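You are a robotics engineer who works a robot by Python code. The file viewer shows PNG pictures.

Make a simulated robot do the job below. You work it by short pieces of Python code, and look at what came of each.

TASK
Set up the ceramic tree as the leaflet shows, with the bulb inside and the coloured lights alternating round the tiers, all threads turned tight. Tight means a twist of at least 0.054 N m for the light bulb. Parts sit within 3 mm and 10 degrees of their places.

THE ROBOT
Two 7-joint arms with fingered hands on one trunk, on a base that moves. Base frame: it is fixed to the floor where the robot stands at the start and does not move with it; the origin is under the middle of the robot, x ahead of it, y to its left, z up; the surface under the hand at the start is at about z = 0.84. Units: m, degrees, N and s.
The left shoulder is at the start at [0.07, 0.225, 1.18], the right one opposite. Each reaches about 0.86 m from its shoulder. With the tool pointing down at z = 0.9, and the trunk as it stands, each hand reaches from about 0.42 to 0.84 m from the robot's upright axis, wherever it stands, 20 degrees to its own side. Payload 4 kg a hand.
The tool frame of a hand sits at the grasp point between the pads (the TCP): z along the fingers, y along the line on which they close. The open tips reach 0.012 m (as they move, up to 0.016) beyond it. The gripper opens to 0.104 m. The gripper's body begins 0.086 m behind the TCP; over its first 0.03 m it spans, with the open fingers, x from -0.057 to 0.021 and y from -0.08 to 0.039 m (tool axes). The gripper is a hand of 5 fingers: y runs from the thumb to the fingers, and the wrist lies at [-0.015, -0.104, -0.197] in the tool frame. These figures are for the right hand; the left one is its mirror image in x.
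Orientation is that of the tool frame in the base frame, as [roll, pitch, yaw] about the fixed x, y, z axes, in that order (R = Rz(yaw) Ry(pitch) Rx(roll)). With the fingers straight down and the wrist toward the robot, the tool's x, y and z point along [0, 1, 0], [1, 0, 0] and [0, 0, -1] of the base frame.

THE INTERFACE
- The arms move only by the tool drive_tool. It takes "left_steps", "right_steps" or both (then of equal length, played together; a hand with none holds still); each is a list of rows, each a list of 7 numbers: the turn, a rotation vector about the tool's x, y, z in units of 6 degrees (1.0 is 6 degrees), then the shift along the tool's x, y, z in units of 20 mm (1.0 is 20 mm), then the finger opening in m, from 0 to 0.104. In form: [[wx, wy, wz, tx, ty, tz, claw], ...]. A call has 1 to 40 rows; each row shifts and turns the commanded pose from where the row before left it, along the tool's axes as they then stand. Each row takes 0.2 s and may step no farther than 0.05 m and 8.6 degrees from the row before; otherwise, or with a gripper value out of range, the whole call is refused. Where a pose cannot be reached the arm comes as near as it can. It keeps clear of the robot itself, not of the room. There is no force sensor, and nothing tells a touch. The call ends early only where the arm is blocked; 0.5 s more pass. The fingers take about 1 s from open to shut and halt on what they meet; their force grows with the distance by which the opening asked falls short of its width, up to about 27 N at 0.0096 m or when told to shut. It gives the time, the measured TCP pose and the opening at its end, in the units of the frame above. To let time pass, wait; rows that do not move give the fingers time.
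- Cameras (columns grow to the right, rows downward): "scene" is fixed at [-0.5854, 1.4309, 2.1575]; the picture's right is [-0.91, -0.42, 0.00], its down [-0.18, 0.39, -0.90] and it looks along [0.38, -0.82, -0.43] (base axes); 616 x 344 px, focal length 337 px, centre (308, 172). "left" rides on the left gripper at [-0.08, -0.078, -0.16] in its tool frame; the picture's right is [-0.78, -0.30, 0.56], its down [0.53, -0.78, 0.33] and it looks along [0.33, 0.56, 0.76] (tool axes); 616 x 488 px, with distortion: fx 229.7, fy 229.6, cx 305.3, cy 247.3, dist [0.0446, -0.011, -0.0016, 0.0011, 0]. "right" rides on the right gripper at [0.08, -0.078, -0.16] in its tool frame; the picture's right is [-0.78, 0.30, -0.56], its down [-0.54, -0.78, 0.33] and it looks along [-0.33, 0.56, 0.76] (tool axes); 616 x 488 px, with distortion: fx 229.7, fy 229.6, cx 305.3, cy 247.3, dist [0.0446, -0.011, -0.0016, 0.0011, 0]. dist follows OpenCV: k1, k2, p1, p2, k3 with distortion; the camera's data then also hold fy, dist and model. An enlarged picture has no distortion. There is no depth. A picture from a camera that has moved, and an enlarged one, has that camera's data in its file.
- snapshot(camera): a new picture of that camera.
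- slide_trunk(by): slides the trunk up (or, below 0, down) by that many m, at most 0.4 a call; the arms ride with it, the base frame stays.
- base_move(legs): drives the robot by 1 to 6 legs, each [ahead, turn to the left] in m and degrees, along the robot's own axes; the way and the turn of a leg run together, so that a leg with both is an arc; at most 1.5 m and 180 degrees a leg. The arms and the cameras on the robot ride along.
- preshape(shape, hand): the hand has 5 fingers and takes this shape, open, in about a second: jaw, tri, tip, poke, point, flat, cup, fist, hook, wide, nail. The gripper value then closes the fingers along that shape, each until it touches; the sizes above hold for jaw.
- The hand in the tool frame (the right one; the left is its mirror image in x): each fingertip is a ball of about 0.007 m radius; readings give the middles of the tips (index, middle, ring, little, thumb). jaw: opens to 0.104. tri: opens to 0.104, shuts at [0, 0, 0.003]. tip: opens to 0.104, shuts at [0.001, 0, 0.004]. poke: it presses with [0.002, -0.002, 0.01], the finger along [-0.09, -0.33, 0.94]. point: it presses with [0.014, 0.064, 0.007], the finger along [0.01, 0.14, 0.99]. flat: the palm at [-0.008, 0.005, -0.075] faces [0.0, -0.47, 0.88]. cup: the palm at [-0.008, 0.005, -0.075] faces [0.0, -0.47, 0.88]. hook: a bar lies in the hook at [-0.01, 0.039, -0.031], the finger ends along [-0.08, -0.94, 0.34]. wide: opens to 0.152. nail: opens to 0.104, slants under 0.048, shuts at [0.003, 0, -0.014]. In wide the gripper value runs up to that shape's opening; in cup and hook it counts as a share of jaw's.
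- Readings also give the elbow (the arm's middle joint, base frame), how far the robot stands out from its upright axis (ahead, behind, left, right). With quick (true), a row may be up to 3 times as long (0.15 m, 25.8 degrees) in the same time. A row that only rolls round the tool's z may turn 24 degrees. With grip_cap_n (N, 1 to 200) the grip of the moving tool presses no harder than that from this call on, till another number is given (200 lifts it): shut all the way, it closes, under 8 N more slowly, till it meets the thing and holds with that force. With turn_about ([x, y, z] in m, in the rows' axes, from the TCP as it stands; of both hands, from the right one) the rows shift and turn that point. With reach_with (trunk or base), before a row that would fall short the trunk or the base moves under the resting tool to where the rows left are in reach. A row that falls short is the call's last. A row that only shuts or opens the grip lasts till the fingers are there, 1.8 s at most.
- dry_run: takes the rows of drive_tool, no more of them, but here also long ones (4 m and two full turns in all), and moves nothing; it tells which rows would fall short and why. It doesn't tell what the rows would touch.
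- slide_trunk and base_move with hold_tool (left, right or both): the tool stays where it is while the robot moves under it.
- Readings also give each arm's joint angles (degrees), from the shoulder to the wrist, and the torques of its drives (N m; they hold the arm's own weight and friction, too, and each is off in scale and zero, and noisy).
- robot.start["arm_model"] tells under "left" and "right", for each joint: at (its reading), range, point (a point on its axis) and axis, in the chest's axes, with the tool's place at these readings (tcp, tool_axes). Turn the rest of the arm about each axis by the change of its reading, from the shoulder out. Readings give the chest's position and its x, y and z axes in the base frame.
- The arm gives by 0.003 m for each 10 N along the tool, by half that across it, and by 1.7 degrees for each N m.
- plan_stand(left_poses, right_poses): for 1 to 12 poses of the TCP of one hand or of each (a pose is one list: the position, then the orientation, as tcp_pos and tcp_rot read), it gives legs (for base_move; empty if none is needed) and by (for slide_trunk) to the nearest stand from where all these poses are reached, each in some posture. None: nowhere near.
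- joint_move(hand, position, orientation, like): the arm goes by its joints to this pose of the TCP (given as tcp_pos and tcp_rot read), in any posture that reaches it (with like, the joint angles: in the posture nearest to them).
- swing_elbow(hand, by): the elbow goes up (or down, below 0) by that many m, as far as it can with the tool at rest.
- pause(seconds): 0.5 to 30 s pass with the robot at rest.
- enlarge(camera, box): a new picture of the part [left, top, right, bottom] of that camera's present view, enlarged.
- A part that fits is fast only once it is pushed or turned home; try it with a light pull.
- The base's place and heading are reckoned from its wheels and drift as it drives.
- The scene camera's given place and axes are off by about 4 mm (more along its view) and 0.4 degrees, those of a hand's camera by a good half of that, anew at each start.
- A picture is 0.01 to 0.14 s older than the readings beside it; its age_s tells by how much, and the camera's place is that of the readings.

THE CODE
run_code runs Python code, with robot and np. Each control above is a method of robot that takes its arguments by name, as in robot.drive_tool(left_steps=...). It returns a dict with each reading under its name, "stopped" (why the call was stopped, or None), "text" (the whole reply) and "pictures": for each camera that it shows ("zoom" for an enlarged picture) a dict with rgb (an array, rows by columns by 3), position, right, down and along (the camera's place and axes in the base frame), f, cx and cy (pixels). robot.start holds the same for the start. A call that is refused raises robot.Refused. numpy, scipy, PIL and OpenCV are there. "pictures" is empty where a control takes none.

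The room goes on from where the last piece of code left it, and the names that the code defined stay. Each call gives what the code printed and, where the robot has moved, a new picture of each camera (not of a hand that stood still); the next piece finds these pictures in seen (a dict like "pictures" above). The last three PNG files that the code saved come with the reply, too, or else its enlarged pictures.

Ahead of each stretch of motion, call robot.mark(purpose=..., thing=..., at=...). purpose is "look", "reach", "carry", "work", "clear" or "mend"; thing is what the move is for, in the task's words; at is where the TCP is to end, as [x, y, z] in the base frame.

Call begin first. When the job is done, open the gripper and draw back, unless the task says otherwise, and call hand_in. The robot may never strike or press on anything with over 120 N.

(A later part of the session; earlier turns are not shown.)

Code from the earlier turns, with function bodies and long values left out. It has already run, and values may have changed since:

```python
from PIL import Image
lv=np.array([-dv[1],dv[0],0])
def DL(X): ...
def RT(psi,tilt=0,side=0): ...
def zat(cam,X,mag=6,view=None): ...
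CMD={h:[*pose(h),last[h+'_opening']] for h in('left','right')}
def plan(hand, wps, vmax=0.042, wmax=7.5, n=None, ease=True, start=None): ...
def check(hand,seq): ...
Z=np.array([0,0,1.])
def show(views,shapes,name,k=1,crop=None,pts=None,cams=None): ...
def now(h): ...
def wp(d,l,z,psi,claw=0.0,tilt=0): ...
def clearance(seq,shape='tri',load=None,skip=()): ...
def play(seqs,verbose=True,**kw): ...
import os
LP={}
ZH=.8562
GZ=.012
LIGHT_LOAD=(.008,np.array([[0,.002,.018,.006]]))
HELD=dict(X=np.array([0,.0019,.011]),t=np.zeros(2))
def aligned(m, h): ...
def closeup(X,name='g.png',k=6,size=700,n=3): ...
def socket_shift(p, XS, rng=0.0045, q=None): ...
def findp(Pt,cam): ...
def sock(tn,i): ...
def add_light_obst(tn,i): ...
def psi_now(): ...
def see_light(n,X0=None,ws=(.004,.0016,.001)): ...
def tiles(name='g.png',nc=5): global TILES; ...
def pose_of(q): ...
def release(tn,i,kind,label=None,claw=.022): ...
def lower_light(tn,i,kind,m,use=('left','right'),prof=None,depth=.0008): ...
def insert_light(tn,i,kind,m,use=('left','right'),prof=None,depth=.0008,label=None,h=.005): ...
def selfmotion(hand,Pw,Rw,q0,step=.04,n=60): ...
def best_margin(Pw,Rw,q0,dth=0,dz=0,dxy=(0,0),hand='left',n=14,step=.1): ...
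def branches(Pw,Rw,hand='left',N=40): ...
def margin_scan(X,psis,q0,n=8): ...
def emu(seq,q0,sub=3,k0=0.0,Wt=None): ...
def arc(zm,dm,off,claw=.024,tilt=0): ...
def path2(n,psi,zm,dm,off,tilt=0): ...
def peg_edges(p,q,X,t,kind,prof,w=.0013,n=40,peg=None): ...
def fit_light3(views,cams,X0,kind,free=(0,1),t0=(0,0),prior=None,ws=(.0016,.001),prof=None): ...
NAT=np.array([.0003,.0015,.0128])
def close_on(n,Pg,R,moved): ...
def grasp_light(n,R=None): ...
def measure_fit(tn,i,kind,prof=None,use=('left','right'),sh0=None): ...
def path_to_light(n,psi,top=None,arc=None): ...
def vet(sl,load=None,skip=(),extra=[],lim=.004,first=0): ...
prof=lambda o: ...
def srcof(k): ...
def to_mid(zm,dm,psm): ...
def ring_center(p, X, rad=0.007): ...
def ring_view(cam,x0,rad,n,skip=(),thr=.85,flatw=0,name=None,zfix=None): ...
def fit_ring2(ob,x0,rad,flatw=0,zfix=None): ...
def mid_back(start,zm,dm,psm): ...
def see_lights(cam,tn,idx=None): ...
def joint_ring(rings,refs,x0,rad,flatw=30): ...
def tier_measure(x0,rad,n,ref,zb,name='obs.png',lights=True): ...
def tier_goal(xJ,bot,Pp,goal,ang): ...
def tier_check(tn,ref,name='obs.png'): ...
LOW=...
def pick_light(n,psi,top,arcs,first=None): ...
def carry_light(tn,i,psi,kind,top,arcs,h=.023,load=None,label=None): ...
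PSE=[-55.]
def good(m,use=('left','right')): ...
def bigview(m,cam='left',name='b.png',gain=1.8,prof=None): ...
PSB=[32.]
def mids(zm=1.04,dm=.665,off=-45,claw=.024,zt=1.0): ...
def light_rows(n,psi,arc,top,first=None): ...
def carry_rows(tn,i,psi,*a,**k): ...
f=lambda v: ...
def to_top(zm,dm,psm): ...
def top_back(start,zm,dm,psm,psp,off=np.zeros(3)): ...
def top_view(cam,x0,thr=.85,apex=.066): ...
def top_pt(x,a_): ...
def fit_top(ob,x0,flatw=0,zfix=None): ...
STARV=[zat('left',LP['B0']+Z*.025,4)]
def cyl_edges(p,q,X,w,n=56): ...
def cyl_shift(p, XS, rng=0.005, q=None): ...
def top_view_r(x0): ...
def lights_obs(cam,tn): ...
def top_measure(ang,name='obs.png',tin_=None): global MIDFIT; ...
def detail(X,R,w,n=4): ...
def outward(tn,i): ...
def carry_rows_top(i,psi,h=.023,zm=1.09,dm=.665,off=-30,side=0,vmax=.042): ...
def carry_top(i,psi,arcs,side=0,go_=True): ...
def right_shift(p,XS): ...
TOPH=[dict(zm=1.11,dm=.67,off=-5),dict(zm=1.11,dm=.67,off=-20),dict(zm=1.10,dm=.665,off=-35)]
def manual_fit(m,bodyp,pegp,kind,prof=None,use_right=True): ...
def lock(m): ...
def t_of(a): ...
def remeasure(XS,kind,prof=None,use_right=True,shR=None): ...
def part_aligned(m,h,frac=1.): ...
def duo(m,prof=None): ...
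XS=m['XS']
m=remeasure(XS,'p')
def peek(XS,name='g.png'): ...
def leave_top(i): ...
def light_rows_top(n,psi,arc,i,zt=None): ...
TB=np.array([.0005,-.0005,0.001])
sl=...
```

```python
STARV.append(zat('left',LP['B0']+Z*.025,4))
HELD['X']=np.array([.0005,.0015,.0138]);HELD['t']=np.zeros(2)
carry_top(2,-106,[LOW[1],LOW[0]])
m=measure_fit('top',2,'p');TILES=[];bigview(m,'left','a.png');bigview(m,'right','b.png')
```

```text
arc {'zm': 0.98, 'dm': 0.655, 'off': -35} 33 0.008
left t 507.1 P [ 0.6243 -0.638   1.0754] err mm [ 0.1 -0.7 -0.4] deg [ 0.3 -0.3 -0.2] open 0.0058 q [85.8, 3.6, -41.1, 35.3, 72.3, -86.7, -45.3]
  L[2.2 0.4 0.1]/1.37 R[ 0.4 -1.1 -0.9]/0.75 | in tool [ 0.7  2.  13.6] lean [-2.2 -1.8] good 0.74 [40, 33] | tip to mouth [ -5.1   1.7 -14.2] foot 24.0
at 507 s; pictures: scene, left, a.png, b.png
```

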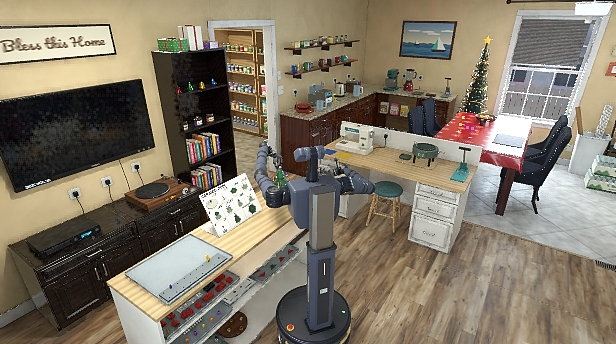

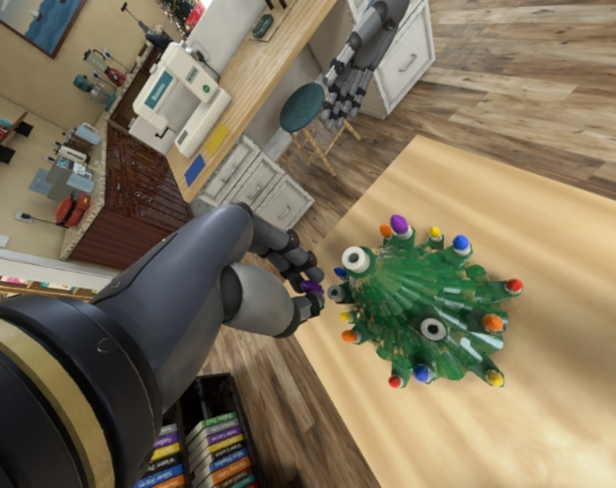

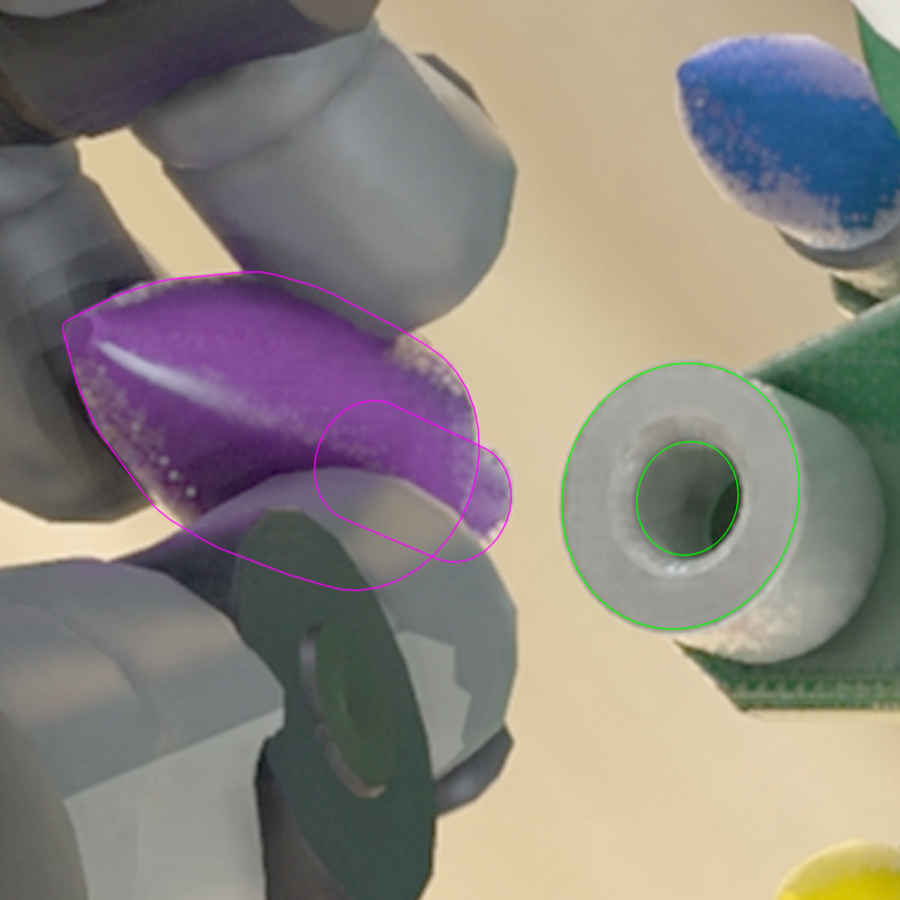

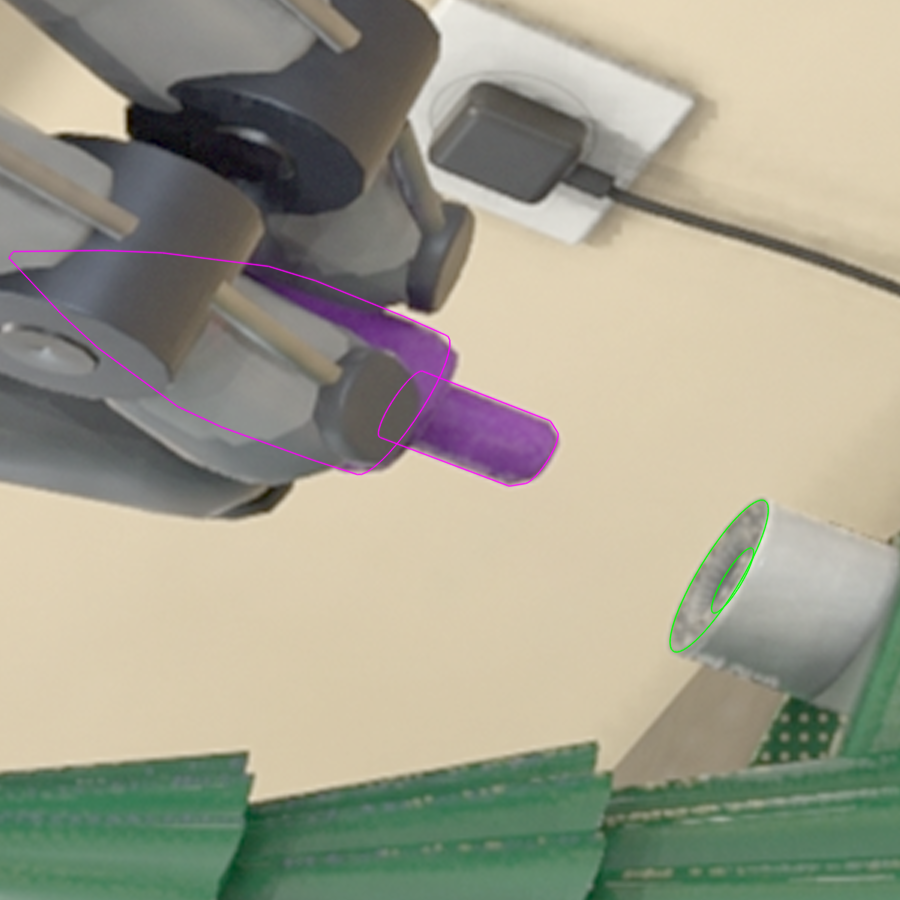

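```python
lock(m);XS=m['XS'];P1,R1=part_aligned(m,.005,.8);Pa=P1+(m['P']-CMD['left'][0])
cl=clearance([(Pa,R1,.008),(Pa-Z*.013,R1,.008),(Pa-Z*.013,R1,.02)]);print({k:v for k,v in cl.items() if v[0]<.03})
robot.mark(purpose='work',thing='purple light',at=[float(v) for v in XS+Z*GZ])
play({'left':plan('left',[(P1,R1,0.0)],vmax=.005,wmax=2)})
m=remeasure(XS,'p');duo(m)
```

```text
{'base': (0.007, 1, 0)}
left t 508.1 P [ 0.6196 -0.6356  1.0679] err mm [-0.3 -0.7  1.3] deg [ 0.3 -0.1 -0.3] open 0.0058 q [83.0, 5.2, -39.8, 39.2, 73.3, -86.1, -44.1]
  L[ 1.6  1.  -0.3]/1.0 R[ 0.4 -1.1 -0.8]/0.79 along ray -0.3 res 0.8 n [99, 28] lean [-0.2 -0.3] | tip to mouth [-0.7  0.3 -5.8] foot 15.6
at 508 s; pictures: scene, left, g.png
```

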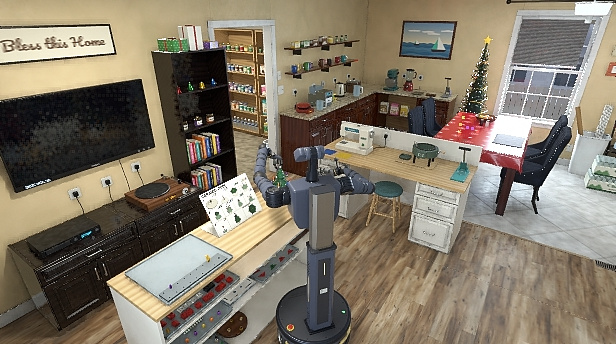

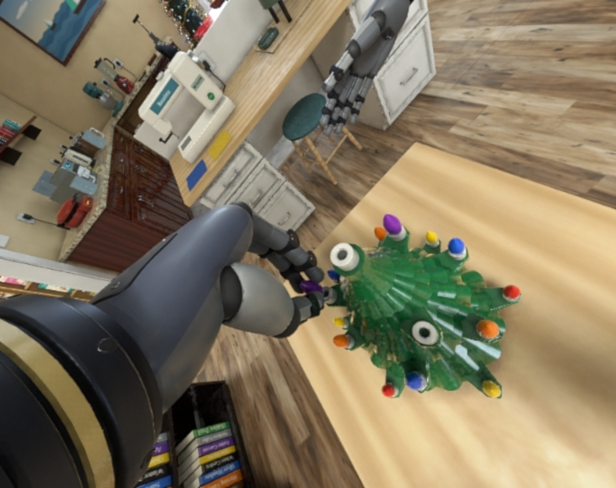

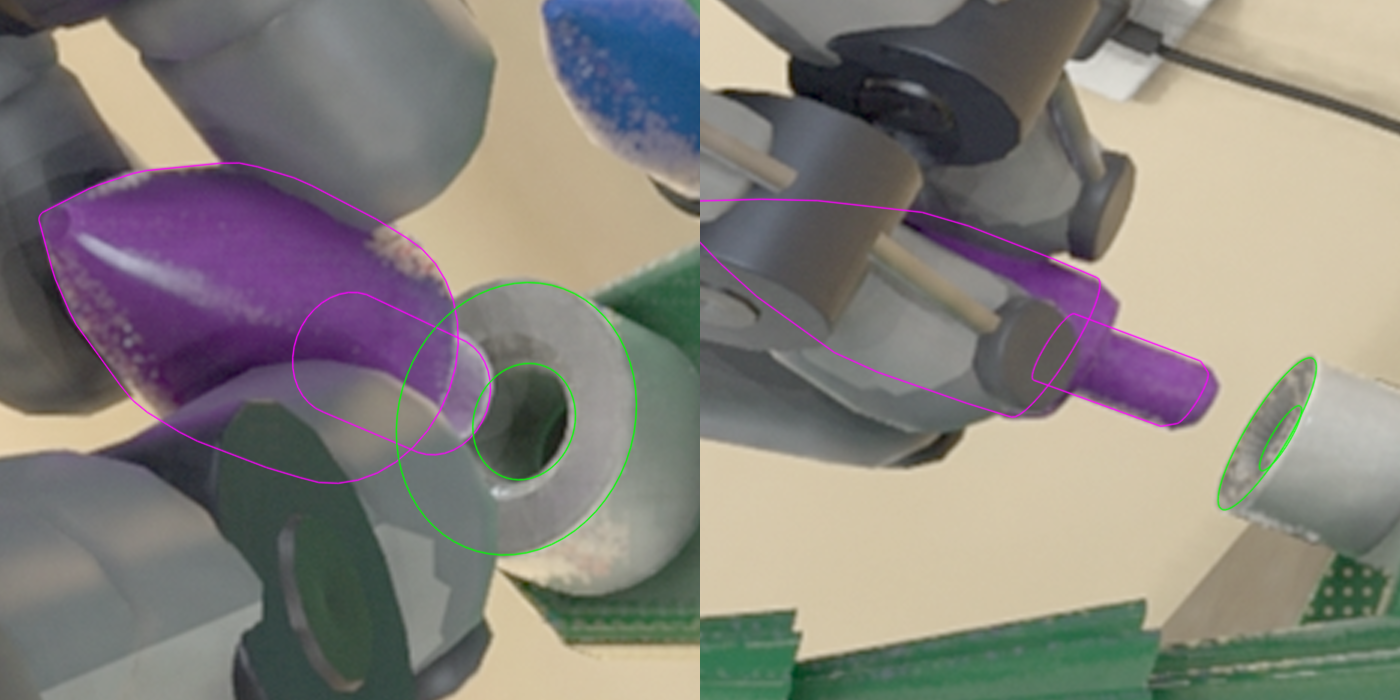

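```python
lower_light('top',2,'p',m,use=('left',),depth=.0028);peek(XS)
```

```text
foot by arm 2.4 by picture 2.4 0 F [ 0.1 -0.8 -0.6]
at 509 s; pictures: scene, left, g.png
```

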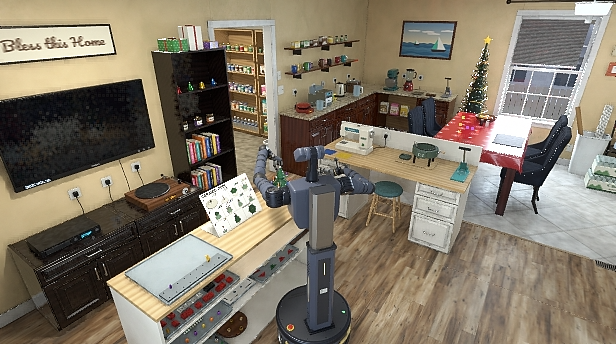

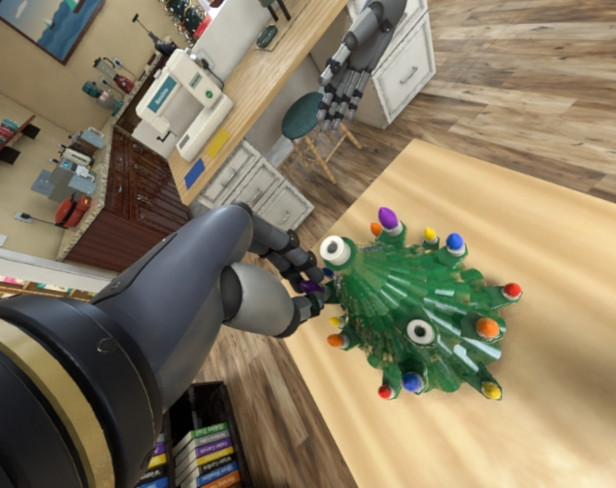

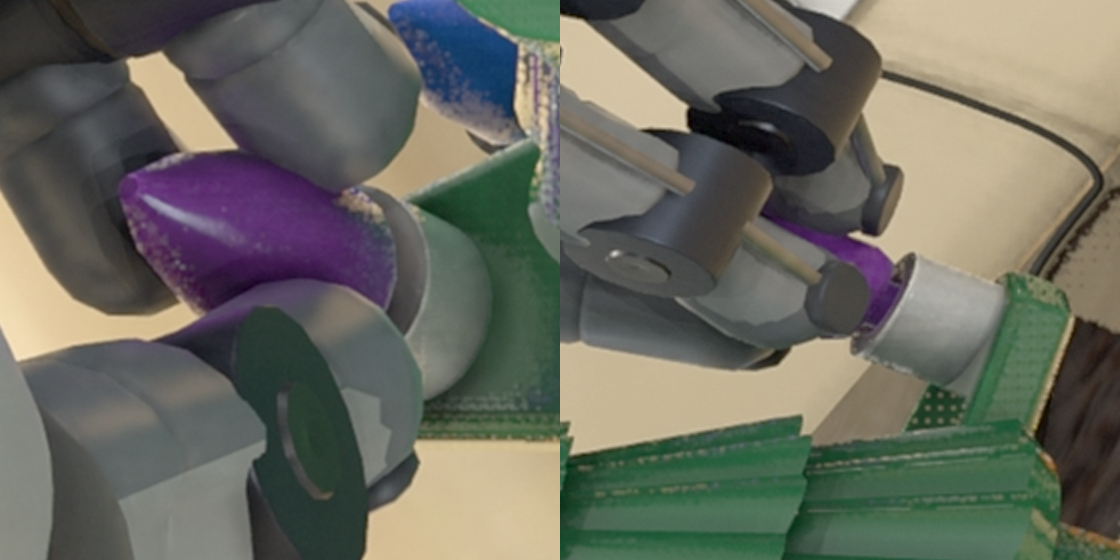

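```python
release('top',2,'p',claw=.02);TILES=[];peek(XS)
for arc_ in TOPH:
    sl=light_rows_top('B6',30,arc_,2);dn=(sl[-1][0]-Z*.027,sl[-1][1],.024)
    print(arc_,len(sl),check('left',sl)[:40],'|',check('left',sl+[dn])[:40],{k:v[:2] for k,v in clearance(sl).items() if v[0]<.04 and k in('leaf','base','star','top0','top2')})
```

```text
left t 510.9 P [ 0.6192 -0.6365  1.0557] err mm [-0.1 -1.8  2. ] deg [ 0.3  0.  -0.2] open 0.0201 q [81.5, 5.5, -39.9, 40.4, 72.9, -85.4, -44.1]
{'zm': 1.11, 'dm': 0.67, 'off': -5} 36 every row is in reach | every row is in reach {'base': (0.01, 0), 'top2': (0.004, 0)}
{'zm': 1.11, 'dm': 0.67, 'off': -20} 35 every row is in reach | every row is in reach {'base': (0.01, 0), 'top2': (0.004, 0)}
{'zm': 1.1, 'dm': 0.665, 'off': -35} 36 every row is in reach | every row is in reach {'base': (0.01, 0), 'top2': (0.004, 0)}
at 511 s; pictures: scene, left, g.png
```

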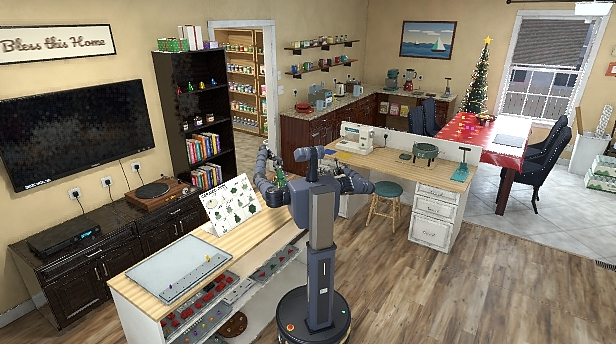

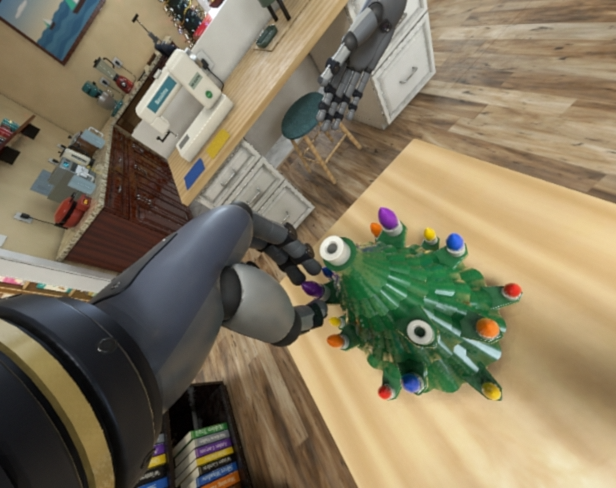

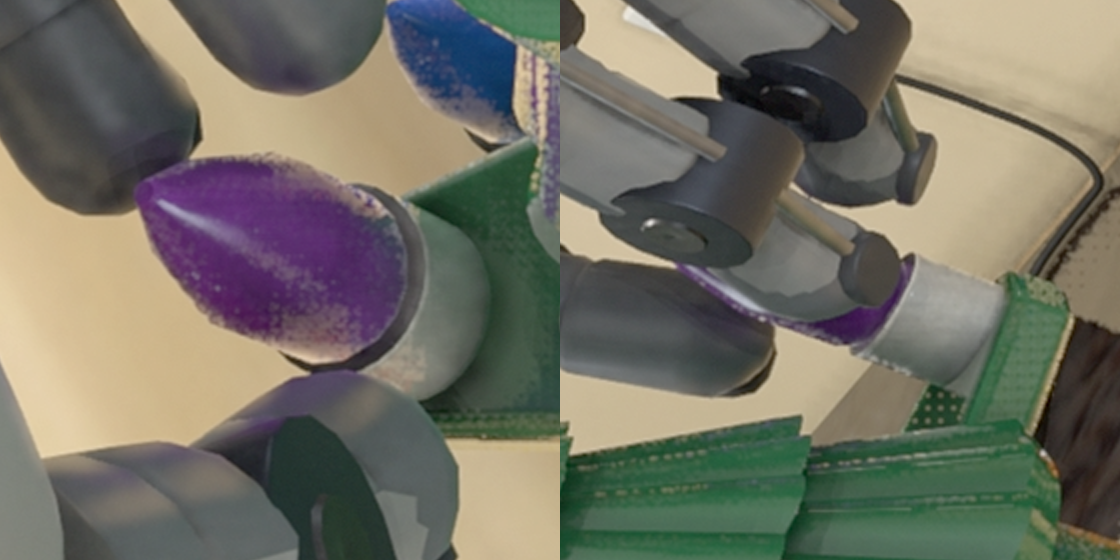

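```python
TB=np.array([.002,0,.002]);TT=np.array([0,-.0005,0])
sl=light_rows_top('B6',30,TOPH[0],2);print(vet(sl,extra=[(sl[-1][0]-Z*.027,sl[-1][1],.024)],lim=.003),[min(v[0] for v in clearance([s_]).values()) for s_ in sl[:11]])
assert min(min(v[0] for v in clearance([s_]).values()) for s_ in sl[5:11])>.012
robot.mark(purpose='reach',thing='purple light',at=[float(v) for v in LP['B6']+Z*GZ]);play({'left':sl})
grasp_light('B6');tiles();HELD['X']=np.array([.0005,.0015,.0135]);HELD['t']=np.zeros(2)
carry_top(1,14,TOPH)
m=measure_fit('top',1,'p');TILES=[];bigview(m,'left','a.png');bigview(m,'right','b.png')
```

```text
Traceback (most recent call last):
  File "code232", line 2, in <module>
    sl=light_rows_top('B6',30,TOPH[0],2);print(vet(sl,extra=[(sl[-1][0]-Z*.027,sl[-1][1],.024)],lim=.003),[min(v[0] for v in clearance([s_]).values()) for s_ in sl[:11]])
                                                                                                           ~~~^^^^^^^^^^^^^^^^^^^^^^^^^^^^^^^^^^^^^^^^
ValueError: min() iterable argument is empty
at 511 s; pictures: scene
```

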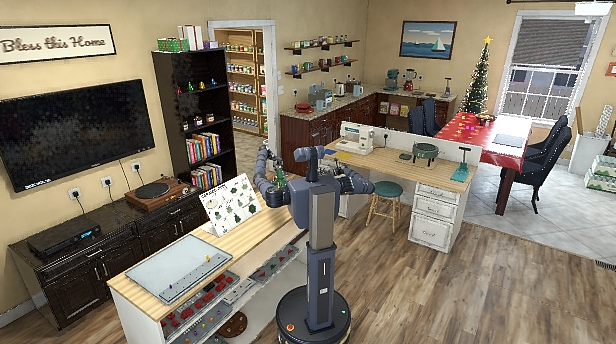

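```python
mc=lambda s_,**k:min([v[0] for v in clearance([s_],**k).values()]+[.08])
print(vet(sl,extra=[(sl[-1][0]-Z*.027,sl[-1][1],.024)],lim=.003),[mc(s_) for s_ in sl[:11]])
assert min(mc(s_) for s_ in sl[4:11])>.012
robot.mark(purpose='reach',thing='purple light',at=[float(v) for v in LP['B6']+Z*GZ]);play({'left':sl})
grasp_light('B6');tiles();HELD['X']=np.array([.0005,.0015,.0135]);HELD['t']=np.zeros(2)
carry_top(1,14,TOPH)
m=measure_fit('top',1,'p');TILES=[];bigview(m,'left','a.png');bigview(m,'right','b.png')
```

```text
0.004 [0.004, 0.011, 0.033, 0.051, 0.046, 0.038, 0.043, 0.065, 0.08, 0.08, 0.08]
left t 518.6 P [0.6181 0.5099 0.895 ] err mm [ 2.2 -0.5  4.8] deg [ 0.2 -0.2 -0.4] open 0.0237 q [115.5, 141.2, -83.6, 52.6, 77.7, -61.8, -29.6]
  B6 moved [ 0.8  1.3 -0.1] in tool [ 0.4  2.9 39.6] good 0.98 46
  B6 moved [ 0.1  0.5 -0.4] in tool [ 2.4 -0.1 16.8] good 0.89 44
left t 522.0 P [0.6173 0.512  0.8684] err mm [ 2.3 -0.3  3.1] deg [ 0.3 -0.1 -0.4] open 0.0049 q [118.5, 141.1, -85.6, 50.3, 77.1, -59.7, -31.8]
  held [ 1.3  3.2 15.9] lean [2.1 1.6] 0.76 37 0.0049 [[-0.0089, 0.0101, 0.0039], [0.0087, 0.0096, 0.0037], [0.0006, -0.0104, 0.0029]]
 arc {'zm': 1.11, 'dm': 0.67, 'off': -5} 33 0.02
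left t 529.1 P [ 0.5957 -0.5584  1.0761] err mm [ 2.9 -5.5  0.6] deg [ 0.  -0.5 -0.2] open 0.0049 q [108.0, 11.7, -100.7, 76.0, 73.7, -101.2, 108.9]
  L[-0.3 -0.  -0.1]/1.29 R[ 0.6 -0.9 -0.5]/0.69 | in tool [-1.3  1.8 11. ] lean [ 0.8 -0.3] good 0.58 [30, 54] | tip to mouth [ -5.5   0.1 -15.2] foot 25.0
at 529 s; pictures: scene, left, g.png, a.png, b.png
```

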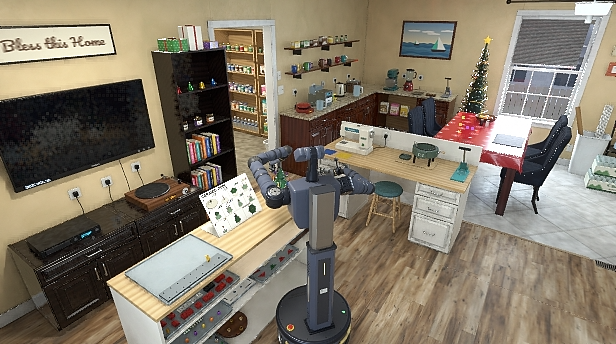

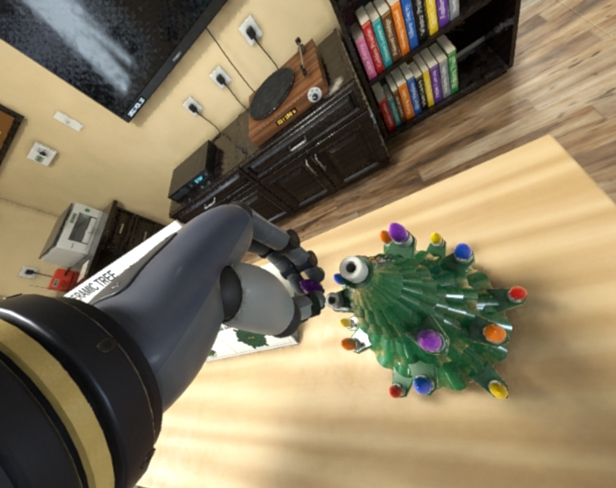

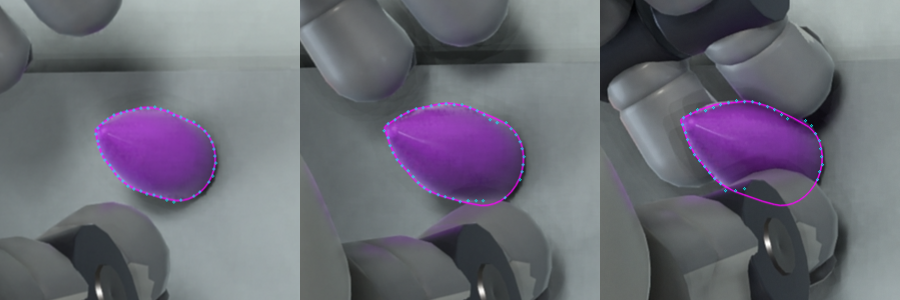

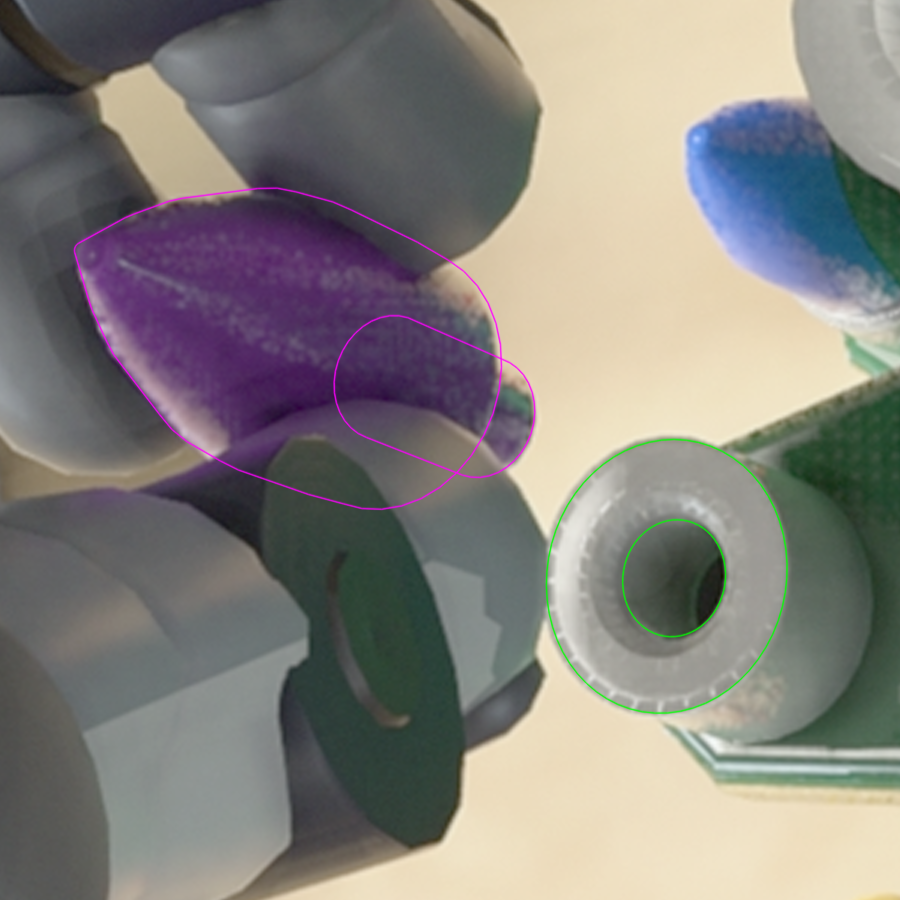

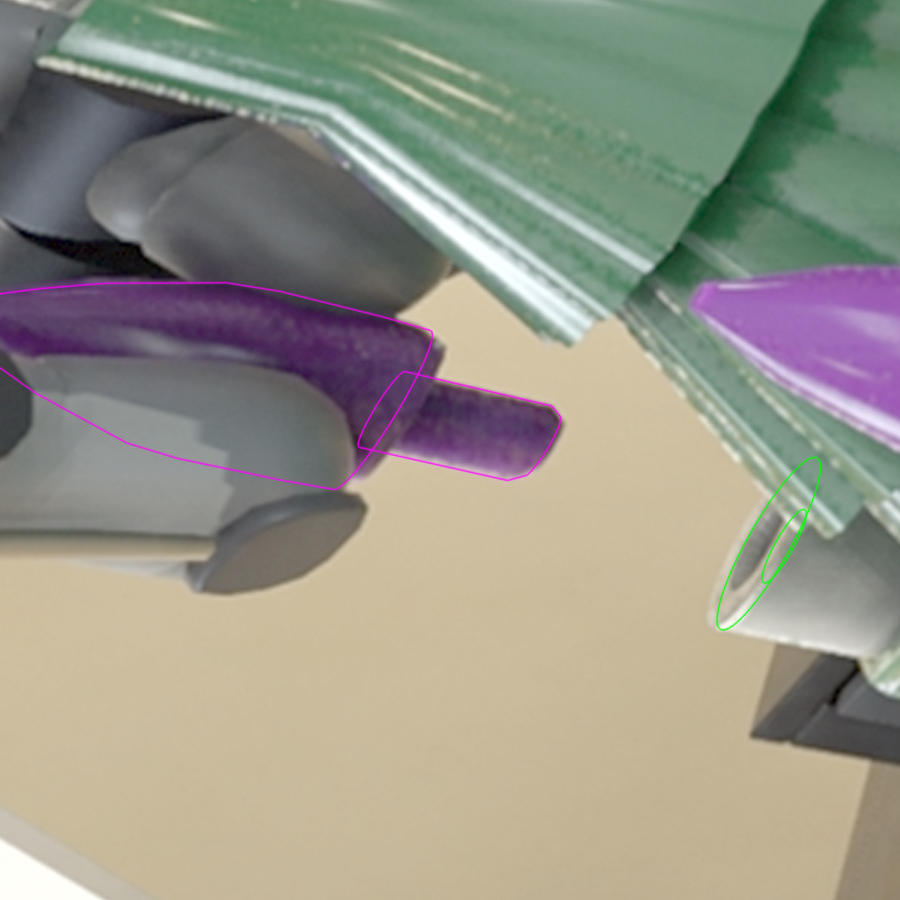

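```python
lock(m);XS=m['XS'];P1,R1=part_aligned(m,.0055,0);Pa=P1+(m['P']-CMD['left'][0])
cl=clearance([(Pa,R1,.008),(Pa-Z*.013,R1,.008),(Pa-Z*.013,R1,.02)]);print({k:v for k,v in cl.items() if v[0]<.03})
robot.mark(purpose='work',thing='purple light',at=[float(v) for v in XS+Z*GZ])
play({'left':plan('left',[(P1,R1,0.0)],vmax=.005,wmax=2)})
m=remeasure(XS,'p');duo(m)
```

```text
{'base': (0.008, 1, 0)}
left t 530.1 P [ 0.5883 -0.5547  1.0673] err mm [ 0.9 -1.9  1.5] deg [-0.1 -0.5 -0.3] open 0.0063 q [107.3, 11.8, -100.7, 77.9, 73.4, -101.4, 110.8]
  L[1.6 0.5 0.9]/1.1 R[ 0.5 -0.8 -0.6]/0.69 along ray 2.4 res 0.8 n [99, 53] lean [ 0.9 -0.4] | tip to mouth [ 2.  -2.2 -6.1] foot 15.9
at 530 s; pictures: scene, left, g.png
```

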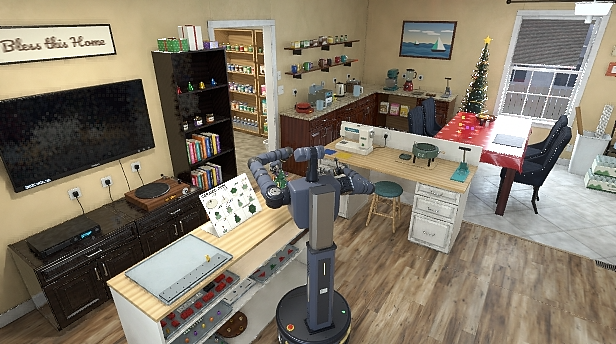

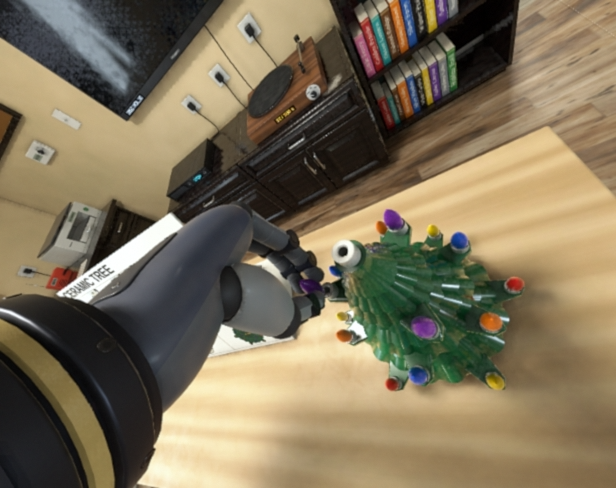

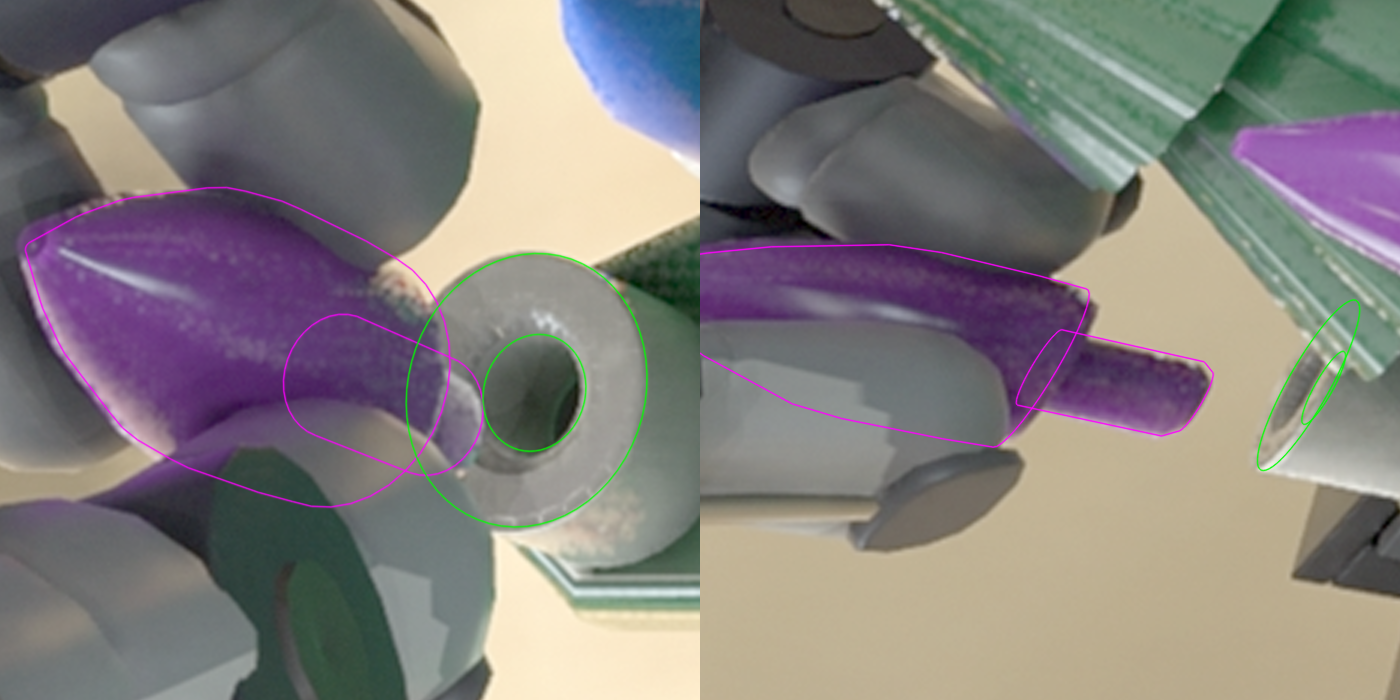

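```python
HELD['X']=now('left')[1].T@(m['y'][:3]-now('left')[0]-m['sh']['left'])*.5+HELD['X']*.5
play({'left':[(CMD['left'][0]+np.array([.0018,-.002,-.0015]),CMD['left'][1],0.0)]})
m=remeasure(XS,'p');duo(m)
```

```text
left t 530.8 P [ 0.5897 -0.5558  1.0647] err mm [ 0.5 -1.   0.4] deg [-0.1 -0.5 -0.3] open 0.0063 q [107.1, 11.7, -100.8, 77.4, 73.2, -101.1, 110.5]
  L[0.7 0.6 0.5]/0.84 R[ 0.8 -0.7  0.9]/0.75 along ray -2.3 res 0.8 n [99, 55] lean [ 1.  -0.2] | tip to mouth [ 1.2  0.3 -6.4] foot 16.2
at 531 s; pictures: scene, g.png
```

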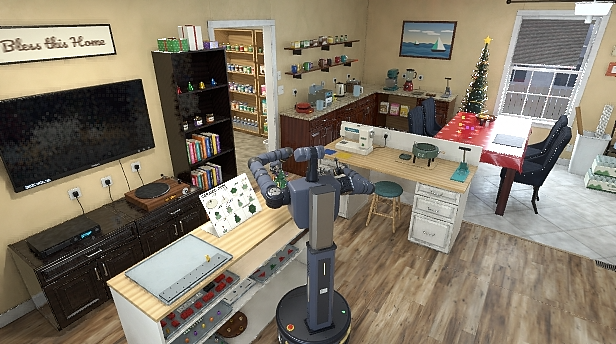

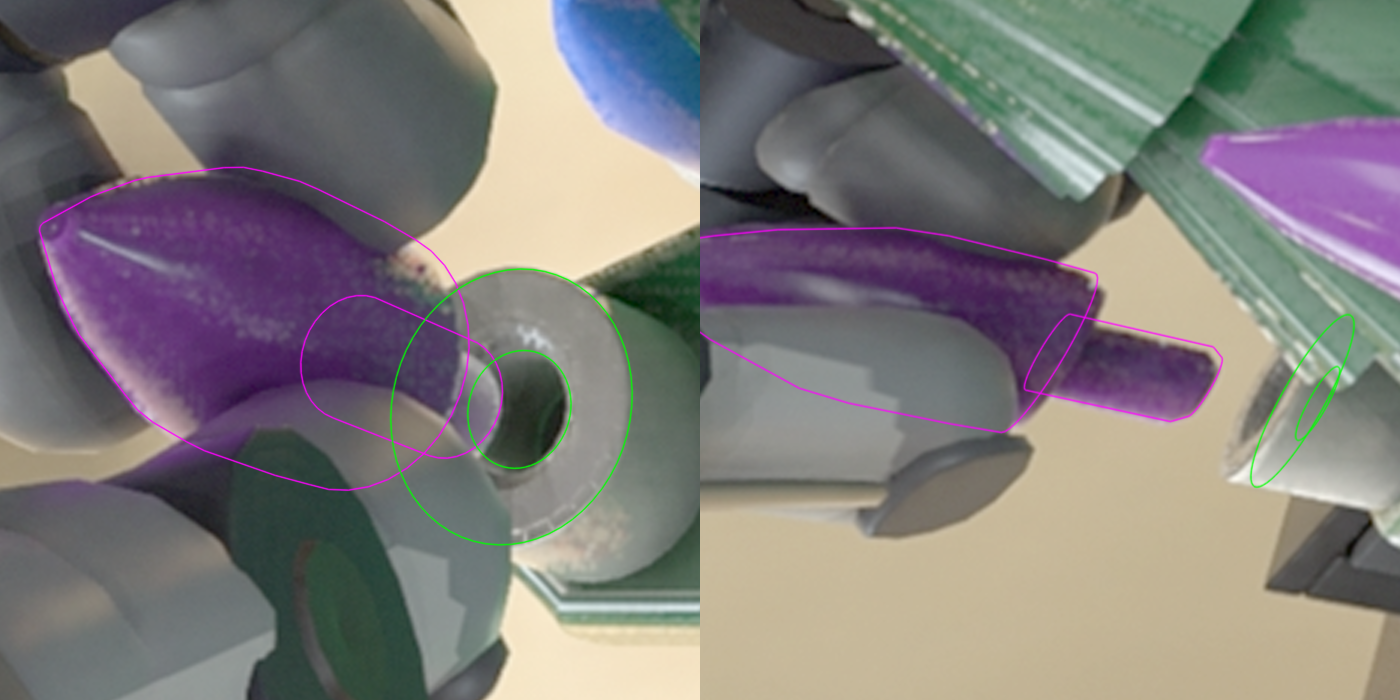

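```python
SHR=np.array([.0005,-.0009,-.0009]);m=remeasure(XS,'p',shR=SHR);duo(m)
```

```text
L[0.6 0.6 0.5]/0.84 R[ 0.5 -0.9 -0.9]/9 along ray 0.2 res 0.7 n [99, 51] lean [ 1.  -0.2] | tip to mouth [ 0.3 -0.7 -4.4] foot 14.2
at 531 s; pictures: g.png
```

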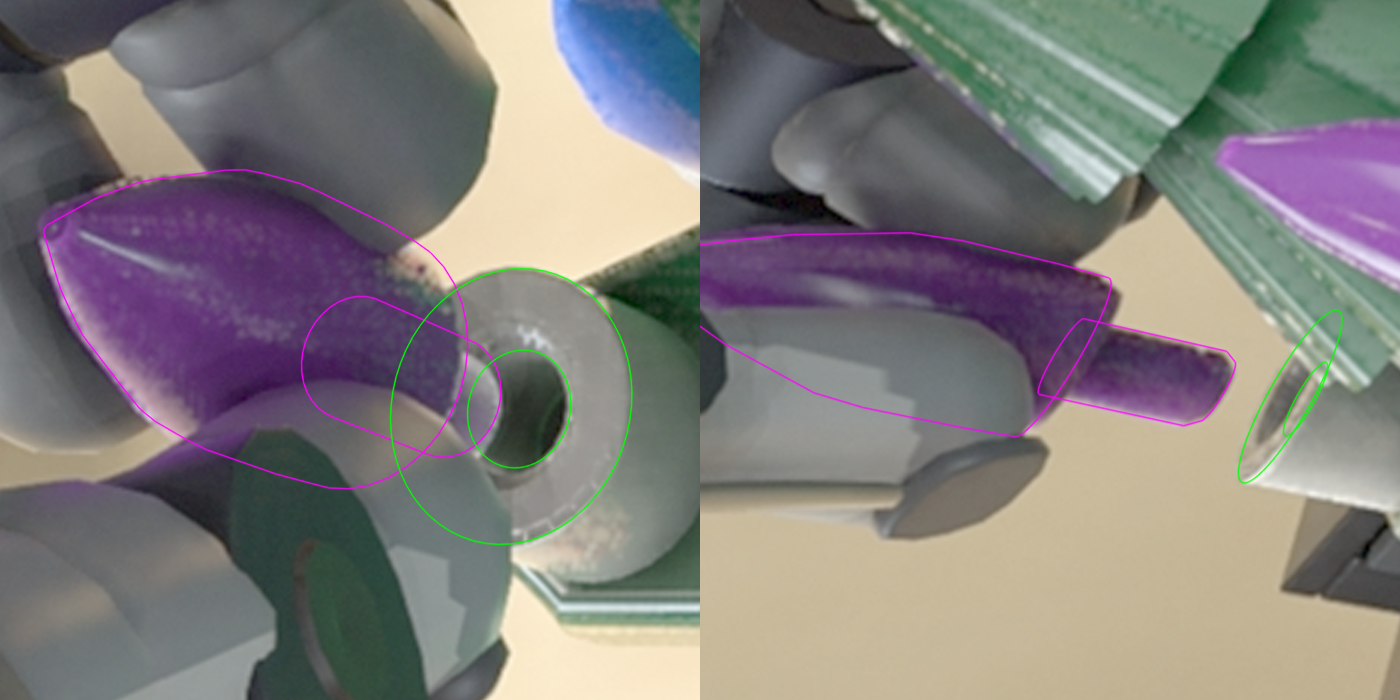

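```python
m['err'][:2]+=[.0005,-.0001]
lower_light('top',1,'p',m,use=('left',),depth=.0026);peek(XS)
```

```text
foot by arm 2.9 by picture 2.9 0 F [-0.3  0.5 -0.2]
at 532 s; pictures: scene, left, g.png
```

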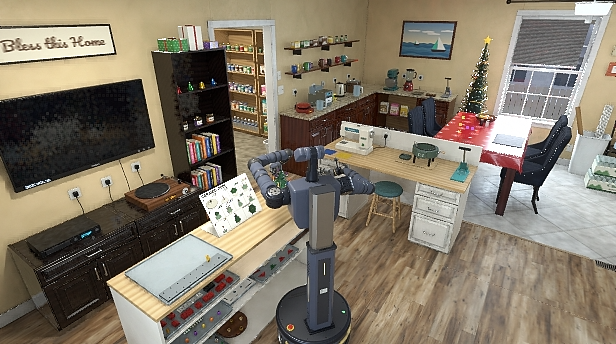

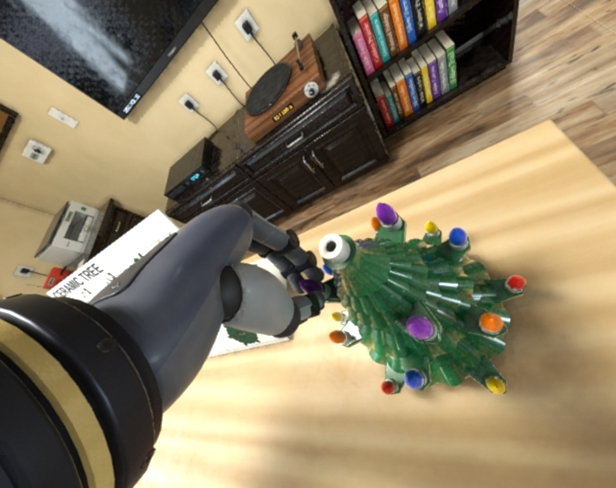

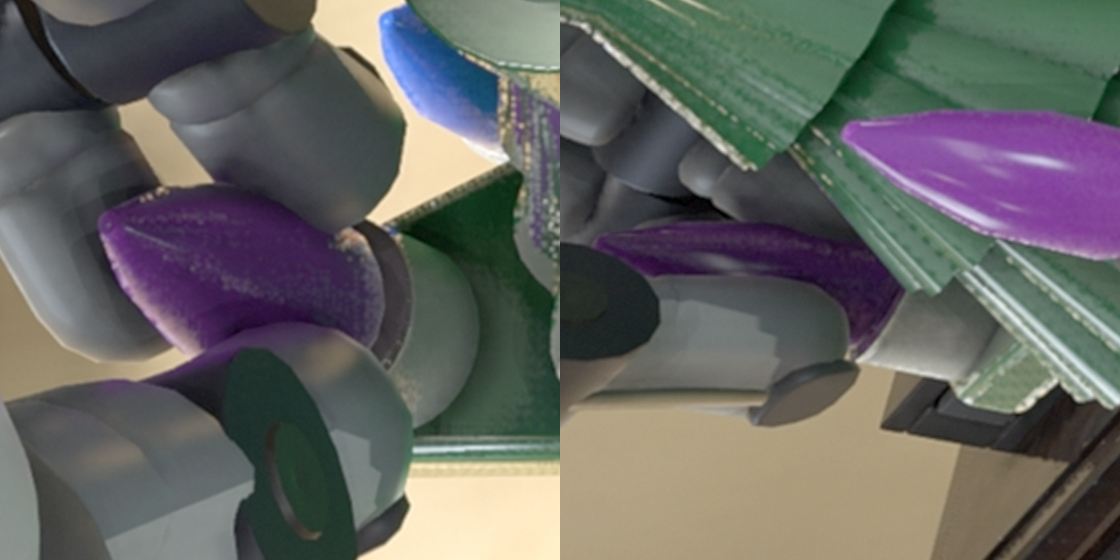

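```python
release('top',1,'p',claw=.02);TILES=[];peek(XS)
STARV.append(zat('scene',LP['B0']+Z*.025,6))
ims=[]
for p in STARV:
    k_=1.6 if p['cam']=='left' else 8
    show([p],[(LP['B0'],.0065)],'t.png',k=k_,crop=(LP['B0']+Z*.024,700));ims.append(np.array(Image.open('t.png')))
Image.fromarray(np.vstack([np.hstack(ims[:2]),np.hstack(ims[2:])])).save('a.png');os.remove('t.png')
```

```text
left t 533.6 P [ 0.5881 -0.5556  1.0533] err mm [-1.8 -0.2  0.6] deg [-0.1 -0.5 -0.3] open 0.0197 q [105.8, 11.8, -101.2, 78.0, 72.3, -100.5, 111.5]
at 534 s; pictures: scene, left, g.png, a.png
```

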